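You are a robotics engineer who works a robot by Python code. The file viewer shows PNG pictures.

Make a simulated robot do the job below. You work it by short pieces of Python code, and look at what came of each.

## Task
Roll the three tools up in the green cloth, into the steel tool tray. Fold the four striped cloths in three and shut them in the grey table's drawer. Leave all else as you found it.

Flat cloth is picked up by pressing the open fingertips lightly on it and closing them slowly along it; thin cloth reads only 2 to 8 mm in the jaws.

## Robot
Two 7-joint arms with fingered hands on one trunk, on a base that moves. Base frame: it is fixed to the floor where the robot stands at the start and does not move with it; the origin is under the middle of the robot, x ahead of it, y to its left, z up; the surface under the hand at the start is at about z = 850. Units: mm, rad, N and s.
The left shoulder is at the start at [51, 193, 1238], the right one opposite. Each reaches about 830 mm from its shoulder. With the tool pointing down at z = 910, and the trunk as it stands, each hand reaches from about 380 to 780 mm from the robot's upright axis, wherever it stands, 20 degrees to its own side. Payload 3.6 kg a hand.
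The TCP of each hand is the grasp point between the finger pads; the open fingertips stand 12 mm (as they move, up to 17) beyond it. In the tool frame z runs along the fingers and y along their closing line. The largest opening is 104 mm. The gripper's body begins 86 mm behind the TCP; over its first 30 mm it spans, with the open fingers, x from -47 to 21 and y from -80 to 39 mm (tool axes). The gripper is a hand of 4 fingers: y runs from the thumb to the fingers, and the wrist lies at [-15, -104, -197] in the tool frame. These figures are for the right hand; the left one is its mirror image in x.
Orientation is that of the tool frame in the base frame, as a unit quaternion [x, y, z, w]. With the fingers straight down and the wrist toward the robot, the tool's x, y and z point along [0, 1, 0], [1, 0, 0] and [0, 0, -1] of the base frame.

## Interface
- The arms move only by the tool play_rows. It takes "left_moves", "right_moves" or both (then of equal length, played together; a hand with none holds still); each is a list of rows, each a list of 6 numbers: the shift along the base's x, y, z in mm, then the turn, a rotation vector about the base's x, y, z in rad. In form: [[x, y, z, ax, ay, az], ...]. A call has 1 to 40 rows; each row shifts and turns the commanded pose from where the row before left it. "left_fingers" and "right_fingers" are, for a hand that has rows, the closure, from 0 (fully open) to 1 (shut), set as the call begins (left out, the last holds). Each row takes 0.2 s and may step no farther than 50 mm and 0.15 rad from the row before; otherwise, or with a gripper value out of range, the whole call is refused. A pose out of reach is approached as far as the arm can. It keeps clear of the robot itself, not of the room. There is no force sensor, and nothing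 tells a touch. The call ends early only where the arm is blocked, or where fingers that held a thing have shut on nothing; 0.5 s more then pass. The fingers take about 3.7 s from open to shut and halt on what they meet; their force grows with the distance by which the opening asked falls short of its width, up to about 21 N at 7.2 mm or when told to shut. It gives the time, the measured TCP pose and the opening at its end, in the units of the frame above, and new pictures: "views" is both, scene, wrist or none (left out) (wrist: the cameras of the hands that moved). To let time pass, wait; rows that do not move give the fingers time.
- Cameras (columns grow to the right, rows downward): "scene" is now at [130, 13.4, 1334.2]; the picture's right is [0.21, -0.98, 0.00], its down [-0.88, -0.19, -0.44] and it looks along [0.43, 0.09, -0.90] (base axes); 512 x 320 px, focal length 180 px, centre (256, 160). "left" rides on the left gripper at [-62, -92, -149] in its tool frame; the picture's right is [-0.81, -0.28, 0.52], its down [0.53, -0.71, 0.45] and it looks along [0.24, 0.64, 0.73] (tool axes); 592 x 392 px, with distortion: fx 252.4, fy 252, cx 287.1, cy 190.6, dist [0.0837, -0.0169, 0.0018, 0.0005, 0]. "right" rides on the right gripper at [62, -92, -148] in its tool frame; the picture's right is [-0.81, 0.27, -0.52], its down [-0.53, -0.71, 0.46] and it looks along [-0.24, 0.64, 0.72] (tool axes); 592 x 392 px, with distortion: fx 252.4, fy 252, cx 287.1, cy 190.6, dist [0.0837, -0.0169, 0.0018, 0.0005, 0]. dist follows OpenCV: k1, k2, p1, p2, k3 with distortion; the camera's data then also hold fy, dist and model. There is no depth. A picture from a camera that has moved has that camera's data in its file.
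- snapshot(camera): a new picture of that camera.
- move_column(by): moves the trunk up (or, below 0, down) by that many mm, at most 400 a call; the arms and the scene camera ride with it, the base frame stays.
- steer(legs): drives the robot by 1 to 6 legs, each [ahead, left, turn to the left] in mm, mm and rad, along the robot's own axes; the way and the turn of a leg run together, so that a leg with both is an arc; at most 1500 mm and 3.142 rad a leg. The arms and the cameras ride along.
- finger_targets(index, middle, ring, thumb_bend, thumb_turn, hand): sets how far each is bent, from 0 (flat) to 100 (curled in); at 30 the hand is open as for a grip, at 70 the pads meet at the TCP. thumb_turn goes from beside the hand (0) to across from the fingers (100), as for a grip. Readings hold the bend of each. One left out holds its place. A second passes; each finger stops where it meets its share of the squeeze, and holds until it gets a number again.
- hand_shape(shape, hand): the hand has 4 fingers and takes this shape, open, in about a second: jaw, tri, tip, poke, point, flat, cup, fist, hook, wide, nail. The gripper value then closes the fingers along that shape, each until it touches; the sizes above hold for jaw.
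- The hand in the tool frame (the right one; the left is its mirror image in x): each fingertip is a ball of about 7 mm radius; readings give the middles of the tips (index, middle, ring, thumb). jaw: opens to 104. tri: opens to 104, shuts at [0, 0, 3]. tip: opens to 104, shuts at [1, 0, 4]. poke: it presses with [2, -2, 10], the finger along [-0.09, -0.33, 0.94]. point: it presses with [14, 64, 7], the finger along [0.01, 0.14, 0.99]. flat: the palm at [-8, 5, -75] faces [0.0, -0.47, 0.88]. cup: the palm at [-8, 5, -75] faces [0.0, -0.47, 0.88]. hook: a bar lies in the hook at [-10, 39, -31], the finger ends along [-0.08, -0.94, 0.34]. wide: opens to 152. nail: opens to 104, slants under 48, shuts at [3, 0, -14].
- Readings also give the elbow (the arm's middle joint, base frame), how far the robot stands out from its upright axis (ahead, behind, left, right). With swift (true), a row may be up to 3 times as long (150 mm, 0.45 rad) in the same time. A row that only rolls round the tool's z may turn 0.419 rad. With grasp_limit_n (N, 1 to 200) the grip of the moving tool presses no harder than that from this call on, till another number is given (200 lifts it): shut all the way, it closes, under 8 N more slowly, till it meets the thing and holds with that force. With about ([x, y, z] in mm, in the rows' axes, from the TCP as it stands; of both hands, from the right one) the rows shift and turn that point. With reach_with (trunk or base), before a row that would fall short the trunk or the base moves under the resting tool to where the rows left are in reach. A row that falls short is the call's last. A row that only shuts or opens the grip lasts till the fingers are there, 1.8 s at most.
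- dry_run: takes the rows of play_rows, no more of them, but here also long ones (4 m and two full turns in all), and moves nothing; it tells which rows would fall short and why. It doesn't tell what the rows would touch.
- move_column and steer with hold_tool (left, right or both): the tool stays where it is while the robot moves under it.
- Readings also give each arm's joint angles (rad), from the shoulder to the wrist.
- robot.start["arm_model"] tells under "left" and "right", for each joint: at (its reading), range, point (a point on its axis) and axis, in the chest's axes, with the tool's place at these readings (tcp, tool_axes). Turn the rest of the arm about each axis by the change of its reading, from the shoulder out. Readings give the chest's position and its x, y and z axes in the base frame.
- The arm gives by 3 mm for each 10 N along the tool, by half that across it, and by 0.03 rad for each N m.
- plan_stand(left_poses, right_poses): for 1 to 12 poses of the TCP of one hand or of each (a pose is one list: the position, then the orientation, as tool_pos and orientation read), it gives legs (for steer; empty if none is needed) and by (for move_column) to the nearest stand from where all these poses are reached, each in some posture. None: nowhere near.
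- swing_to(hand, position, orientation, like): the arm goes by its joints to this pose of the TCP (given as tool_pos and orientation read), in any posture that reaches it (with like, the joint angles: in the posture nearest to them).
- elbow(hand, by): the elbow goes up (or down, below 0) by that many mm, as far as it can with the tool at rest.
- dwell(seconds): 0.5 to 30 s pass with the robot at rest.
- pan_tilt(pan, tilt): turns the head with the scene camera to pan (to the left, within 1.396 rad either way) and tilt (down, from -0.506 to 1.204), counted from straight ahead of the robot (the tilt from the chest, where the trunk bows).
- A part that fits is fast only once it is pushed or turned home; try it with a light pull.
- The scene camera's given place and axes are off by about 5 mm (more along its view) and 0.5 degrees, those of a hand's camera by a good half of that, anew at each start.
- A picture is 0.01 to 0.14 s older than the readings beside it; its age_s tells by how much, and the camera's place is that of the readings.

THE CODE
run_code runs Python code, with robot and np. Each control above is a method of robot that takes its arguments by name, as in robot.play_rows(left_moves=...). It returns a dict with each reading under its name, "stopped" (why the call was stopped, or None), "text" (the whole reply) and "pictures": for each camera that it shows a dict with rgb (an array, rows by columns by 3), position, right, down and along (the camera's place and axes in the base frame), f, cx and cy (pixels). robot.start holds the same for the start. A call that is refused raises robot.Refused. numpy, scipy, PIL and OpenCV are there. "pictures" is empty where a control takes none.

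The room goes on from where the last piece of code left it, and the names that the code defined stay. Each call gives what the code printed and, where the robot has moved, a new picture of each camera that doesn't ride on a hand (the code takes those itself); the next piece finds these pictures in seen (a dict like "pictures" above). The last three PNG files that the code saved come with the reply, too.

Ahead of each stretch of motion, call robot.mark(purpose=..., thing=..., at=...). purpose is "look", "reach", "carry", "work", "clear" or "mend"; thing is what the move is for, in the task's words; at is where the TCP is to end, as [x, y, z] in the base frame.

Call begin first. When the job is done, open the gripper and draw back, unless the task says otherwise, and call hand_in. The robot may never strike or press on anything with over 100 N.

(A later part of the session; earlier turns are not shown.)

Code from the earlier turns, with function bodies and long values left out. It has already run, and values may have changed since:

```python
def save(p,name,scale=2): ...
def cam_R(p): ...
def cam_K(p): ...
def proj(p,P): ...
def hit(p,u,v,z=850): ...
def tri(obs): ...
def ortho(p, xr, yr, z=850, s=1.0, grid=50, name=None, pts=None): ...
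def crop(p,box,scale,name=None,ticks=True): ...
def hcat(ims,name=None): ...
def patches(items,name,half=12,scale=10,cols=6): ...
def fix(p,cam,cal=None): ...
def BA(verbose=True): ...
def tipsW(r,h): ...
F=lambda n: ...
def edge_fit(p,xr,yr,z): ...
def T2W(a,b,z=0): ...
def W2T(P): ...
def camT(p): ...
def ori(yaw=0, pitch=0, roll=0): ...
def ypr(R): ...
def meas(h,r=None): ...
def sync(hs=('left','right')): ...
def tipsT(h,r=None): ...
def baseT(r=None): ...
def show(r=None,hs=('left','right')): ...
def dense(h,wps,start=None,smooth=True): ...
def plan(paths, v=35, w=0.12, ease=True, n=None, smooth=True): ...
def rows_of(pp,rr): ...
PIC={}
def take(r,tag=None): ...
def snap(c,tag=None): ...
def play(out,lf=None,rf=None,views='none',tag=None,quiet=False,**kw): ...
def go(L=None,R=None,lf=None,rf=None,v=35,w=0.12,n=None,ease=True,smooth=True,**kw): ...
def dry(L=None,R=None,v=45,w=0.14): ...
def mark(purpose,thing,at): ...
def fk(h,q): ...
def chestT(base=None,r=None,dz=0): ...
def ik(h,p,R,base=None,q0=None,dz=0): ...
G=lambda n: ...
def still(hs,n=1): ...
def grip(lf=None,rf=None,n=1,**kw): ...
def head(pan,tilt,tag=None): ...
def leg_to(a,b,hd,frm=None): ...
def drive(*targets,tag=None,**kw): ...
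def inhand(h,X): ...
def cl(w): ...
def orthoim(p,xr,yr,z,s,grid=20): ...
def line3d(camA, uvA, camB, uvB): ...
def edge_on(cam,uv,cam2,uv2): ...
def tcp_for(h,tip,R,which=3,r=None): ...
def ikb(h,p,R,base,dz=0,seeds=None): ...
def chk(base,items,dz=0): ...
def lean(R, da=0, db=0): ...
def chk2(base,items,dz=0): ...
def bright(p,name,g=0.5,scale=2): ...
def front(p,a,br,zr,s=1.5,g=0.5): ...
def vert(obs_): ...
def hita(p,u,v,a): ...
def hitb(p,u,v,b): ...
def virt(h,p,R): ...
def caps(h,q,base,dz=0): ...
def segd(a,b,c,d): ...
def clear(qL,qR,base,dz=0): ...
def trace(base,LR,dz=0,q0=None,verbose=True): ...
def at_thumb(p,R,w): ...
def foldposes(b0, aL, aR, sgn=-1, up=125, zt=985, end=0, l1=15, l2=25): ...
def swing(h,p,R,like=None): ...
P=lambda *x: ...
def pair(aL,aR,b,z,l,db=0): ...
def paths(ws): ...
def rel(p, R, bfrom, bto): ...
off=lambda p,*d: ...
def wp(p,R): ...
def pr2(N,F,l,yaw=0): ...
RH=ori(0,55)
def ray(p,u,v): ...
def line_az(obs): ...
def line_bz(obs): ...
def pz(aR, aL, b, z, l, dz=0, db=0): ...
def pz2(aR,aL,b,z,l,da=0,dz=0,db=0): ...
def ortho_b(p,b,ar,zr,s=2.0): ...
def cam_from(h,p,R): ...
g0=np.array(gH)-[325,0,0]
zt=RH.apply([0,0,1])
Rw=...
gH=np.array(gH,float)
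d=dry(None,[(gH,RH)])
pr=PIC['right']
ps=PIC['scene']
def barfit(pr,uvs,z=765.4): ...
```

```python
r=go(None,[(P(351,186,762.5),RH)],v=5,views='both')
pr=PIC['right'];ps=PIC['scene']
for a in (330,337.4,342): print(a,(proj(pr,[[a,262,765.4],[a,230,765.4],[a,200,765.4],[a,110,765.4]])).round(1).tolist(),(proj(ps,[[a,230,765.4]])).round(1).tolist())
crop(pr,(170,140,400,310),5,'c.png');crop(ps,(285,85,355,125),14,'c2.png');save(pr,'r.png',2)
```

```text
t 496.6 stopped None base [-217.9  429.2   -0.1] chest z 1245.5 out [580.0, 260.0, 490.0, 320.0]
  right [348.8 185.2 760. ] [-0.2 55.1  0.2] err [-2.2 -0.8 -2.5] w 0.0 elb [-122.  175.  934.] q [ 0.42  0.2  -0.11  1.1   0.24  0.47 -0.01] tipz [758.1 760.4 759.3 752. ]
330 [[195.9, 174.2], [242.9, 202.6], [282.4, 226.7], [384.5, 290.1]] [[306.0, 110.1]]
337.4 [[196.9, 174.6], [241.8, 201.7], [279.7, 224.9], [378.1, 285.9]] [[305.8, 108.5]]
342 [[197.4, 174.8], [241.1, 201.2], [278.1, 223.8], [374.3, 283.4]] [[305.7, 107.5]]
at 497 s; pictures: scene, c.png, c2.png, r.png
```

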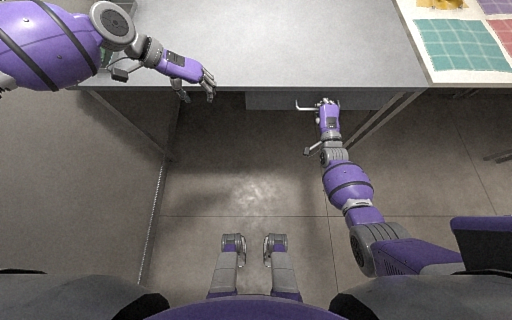

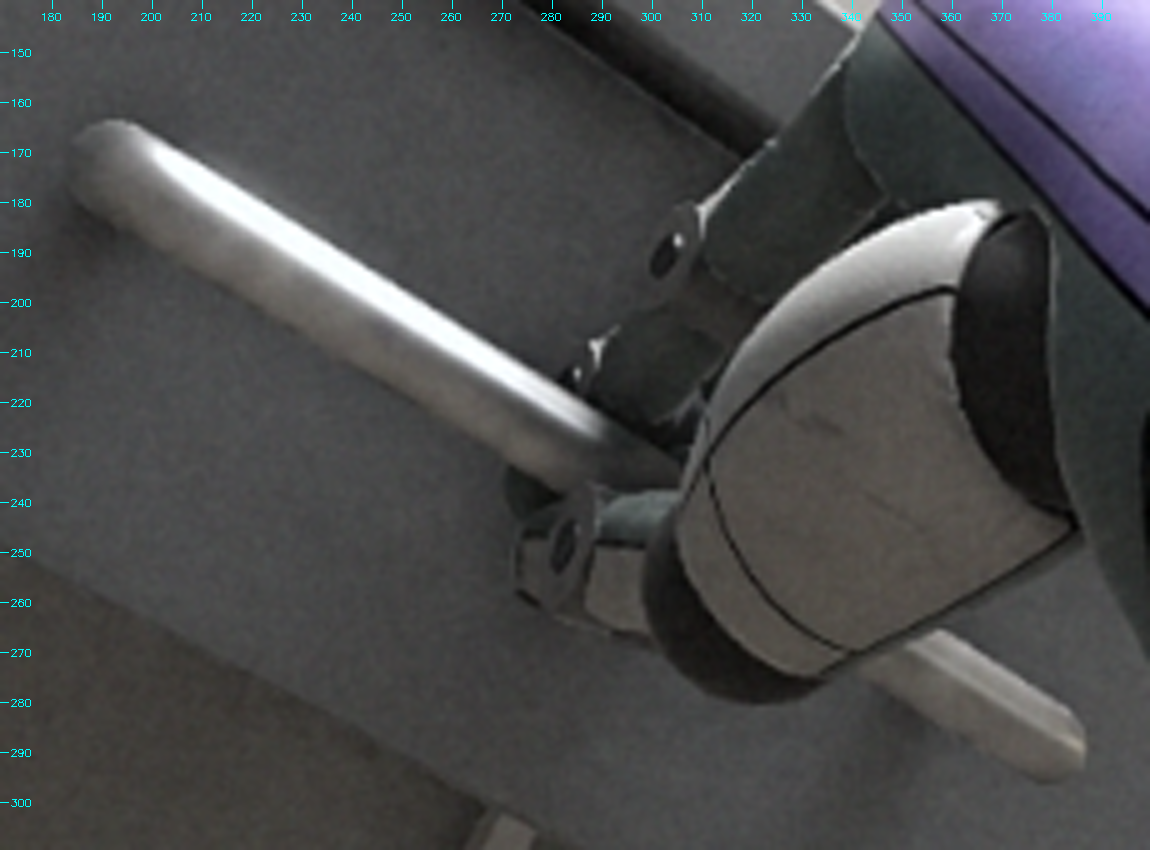

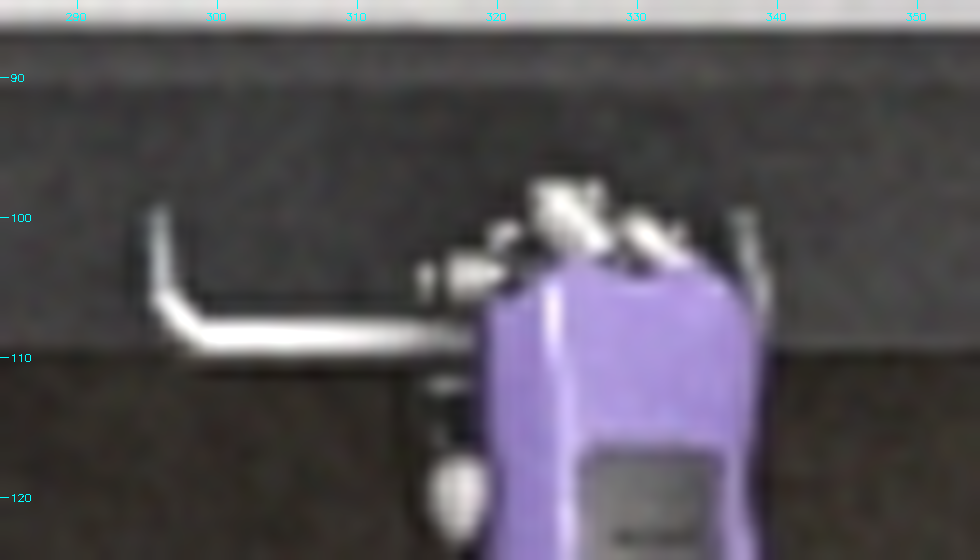

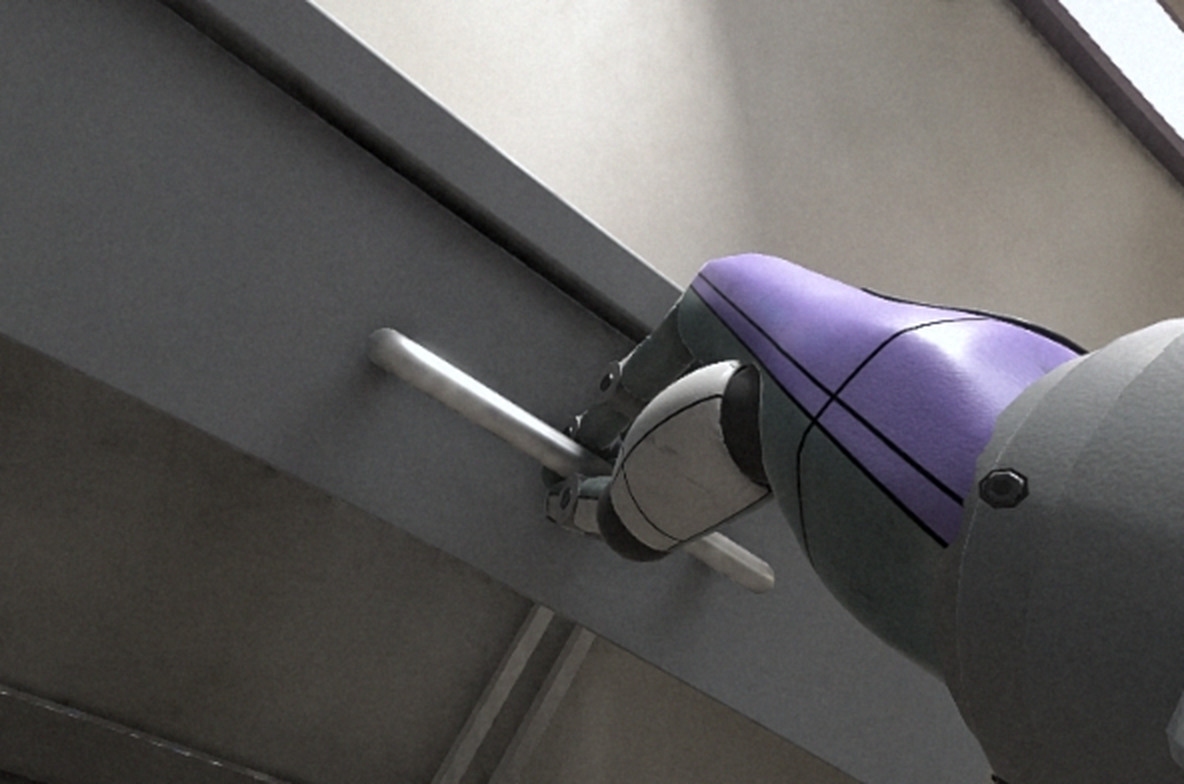

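```python
mark('clear',"grey table's drawer handle",(200,180,860))
p,_=meas('right')
r=go(None,[(P(p[0]+0.5,186,762.0),RH)],rf=cl(26),n=3,quiet=True)
r=grip(None,cl(26),n=1)
p1=P(p[0],186,762.5)
r=go(None,[(p1-22*zt,RH),(p1-48*zt,RH)],v=14,ease=False,quiet=True)
Rw=[(P(250,183,830),ori(0,53)),(P(190,180,870),ori(0,50))]
Lw=[(P(235,605,920),ori(-70,8)),(P(190,620,935),ori(-55,15))]
d=dry(Lw,Rw)
if 'every row is in reach' in d['text']:
    r=go(Lw,Rw,lf=0,rf=0,v=22,w=0.08,views='both')
    save(PIC['left'],'l.png',1);save(PIC['right'],'r.png',2);save(PIC['scene'],'s.png')
```

```text
t 498.8 stopped None base [-217.9  429.2   -0.1] chest z 1245.5 out [590.0, 260.0, 490.0, 320.0]
  right [348.6 185.5 762.1] [-0.2 55.1  0.2] err [-0.7 -0.5  0.1] w 28.4 elb [-124.  176.  933.] q [ 0.41  0.2  -0.11  1.12  0.24  0.46 -0.02] tipz [777.2 777.1 779.8 742.7]
every row is in reach
left fingertips at the last pose, as now bent (base frame): [[277.0, 561.0, 939.0], [292.0, 569.0, 940.0], [306.0, 576.0, 944.0], [254.0, 616.0, 925.0]]
right fingertips at the last pose, as now bent (base frame): [[228.0, 158.0, 883.0], [225.0, 141.0, 883.0], [221.0, 125.0, 886.0], [199.0, 155.0, 851.0]]
t 502.5 stopped None base [-217.9  429.2   -0.1] chest z 1245.5 out [470.0, 260.0, 560.0, 320.0]
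  left [189.7 620.1 935.5] [-55.1  15.2   0.1] err [-0.3  0.1  0.5] w 96.4 elb [ -98.  922. 1201.] q [ 1.41  1.42 -1.5   2.13  1.68 -0.36 -0.52] tipz [945.3 947.2 951.3 919.3]
  right [189.3 180.2 869.8] [ 0.  50.2 -0.1] err [-0.7  0.2 -0.2] w 98.3 elb [-313.  171.  969.] q [-0.22  0.19  0.1   2.07  0.27  0.04 -0.06] tipz [912.4 912.6 914.8 822.4]
at 503 s; pictures: scene, l.png, r.png, s.png
```

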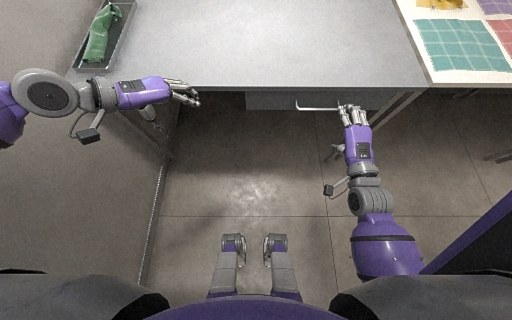

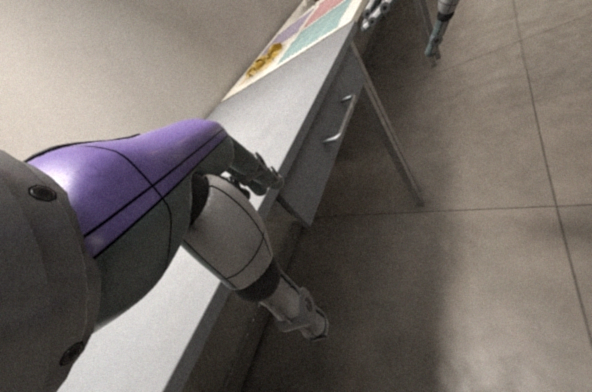

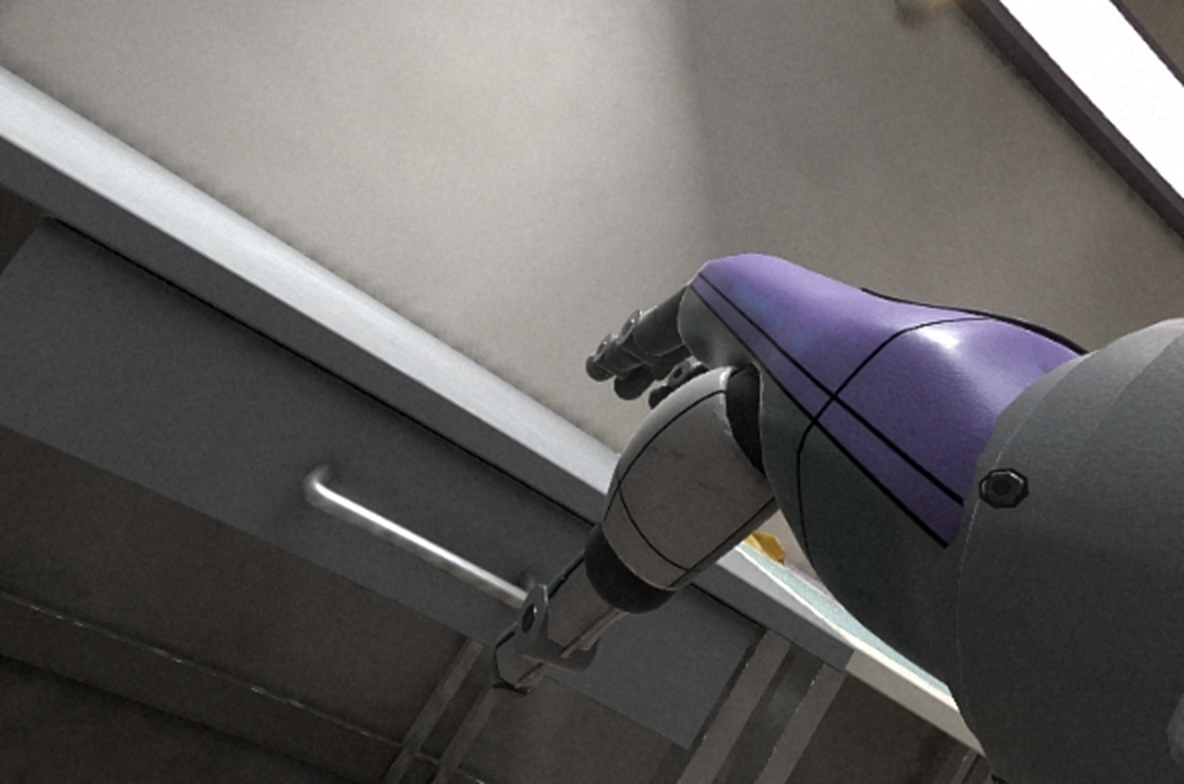

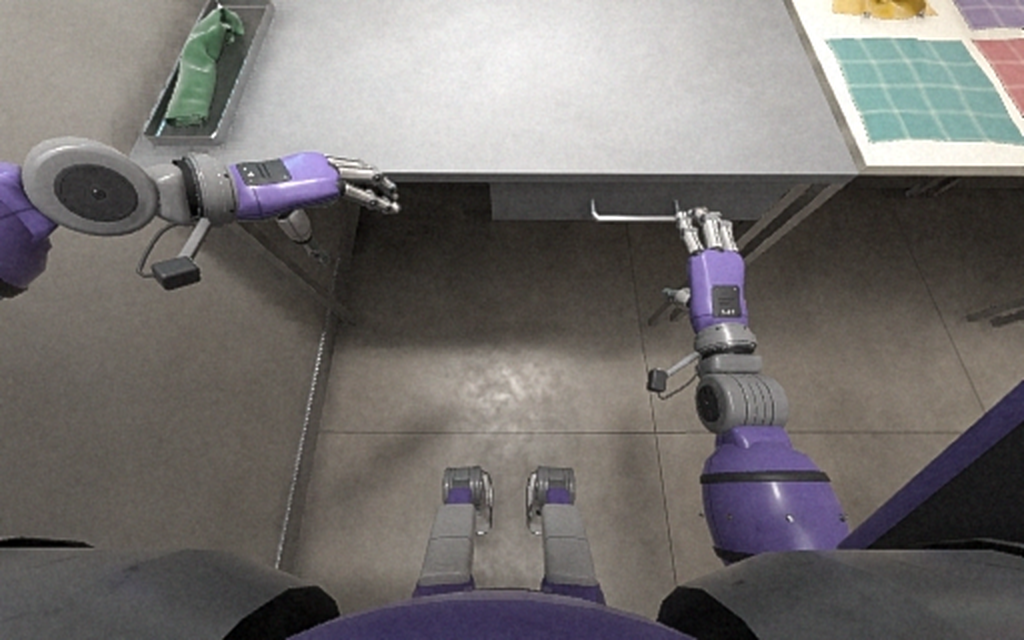

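```python
ps=snap('scene')
print(proj(ps,[[337.4,230,765.4]]).round(1))
g=np.asarray(ps['rgb']).astype(float).mean(2)[104:114,300:330].mean(1);w=np.clip(g-np.median(g),0,None);print('bar row',(w*np.arange(104,114)).sum()/w.sum())
crop(ps,(60,0,150,80),11,'c.png');crop(ps,(235,80,400,125),7,'c2.png');
```

```text
[[305.8 108.5]]
bar row 108.5904511405411
at 505 s; pictures: c.png, c2.png
```

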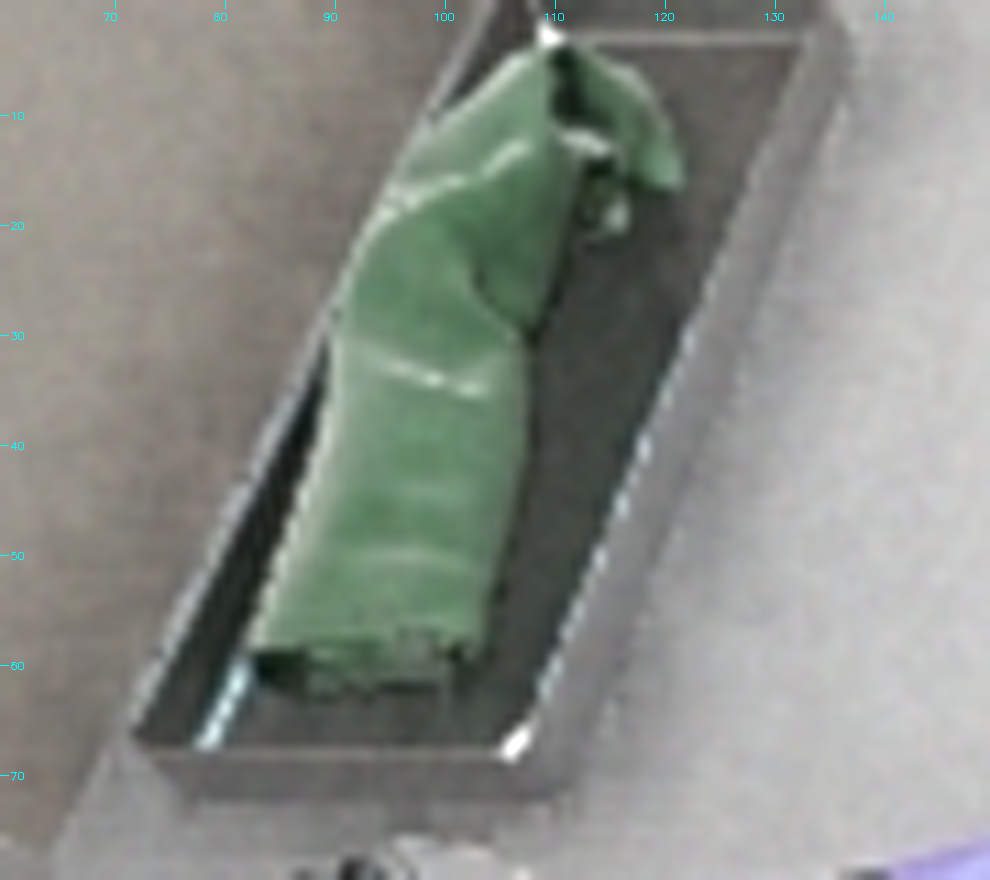

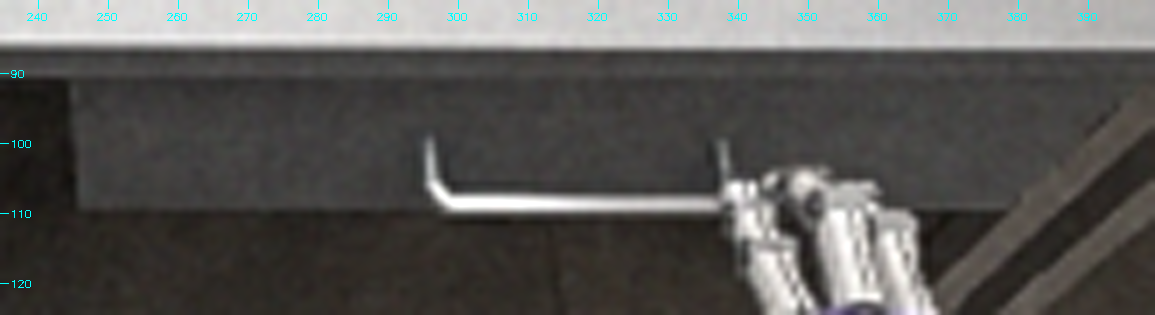

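Request:
hand_in()

```text
Handed in.
```

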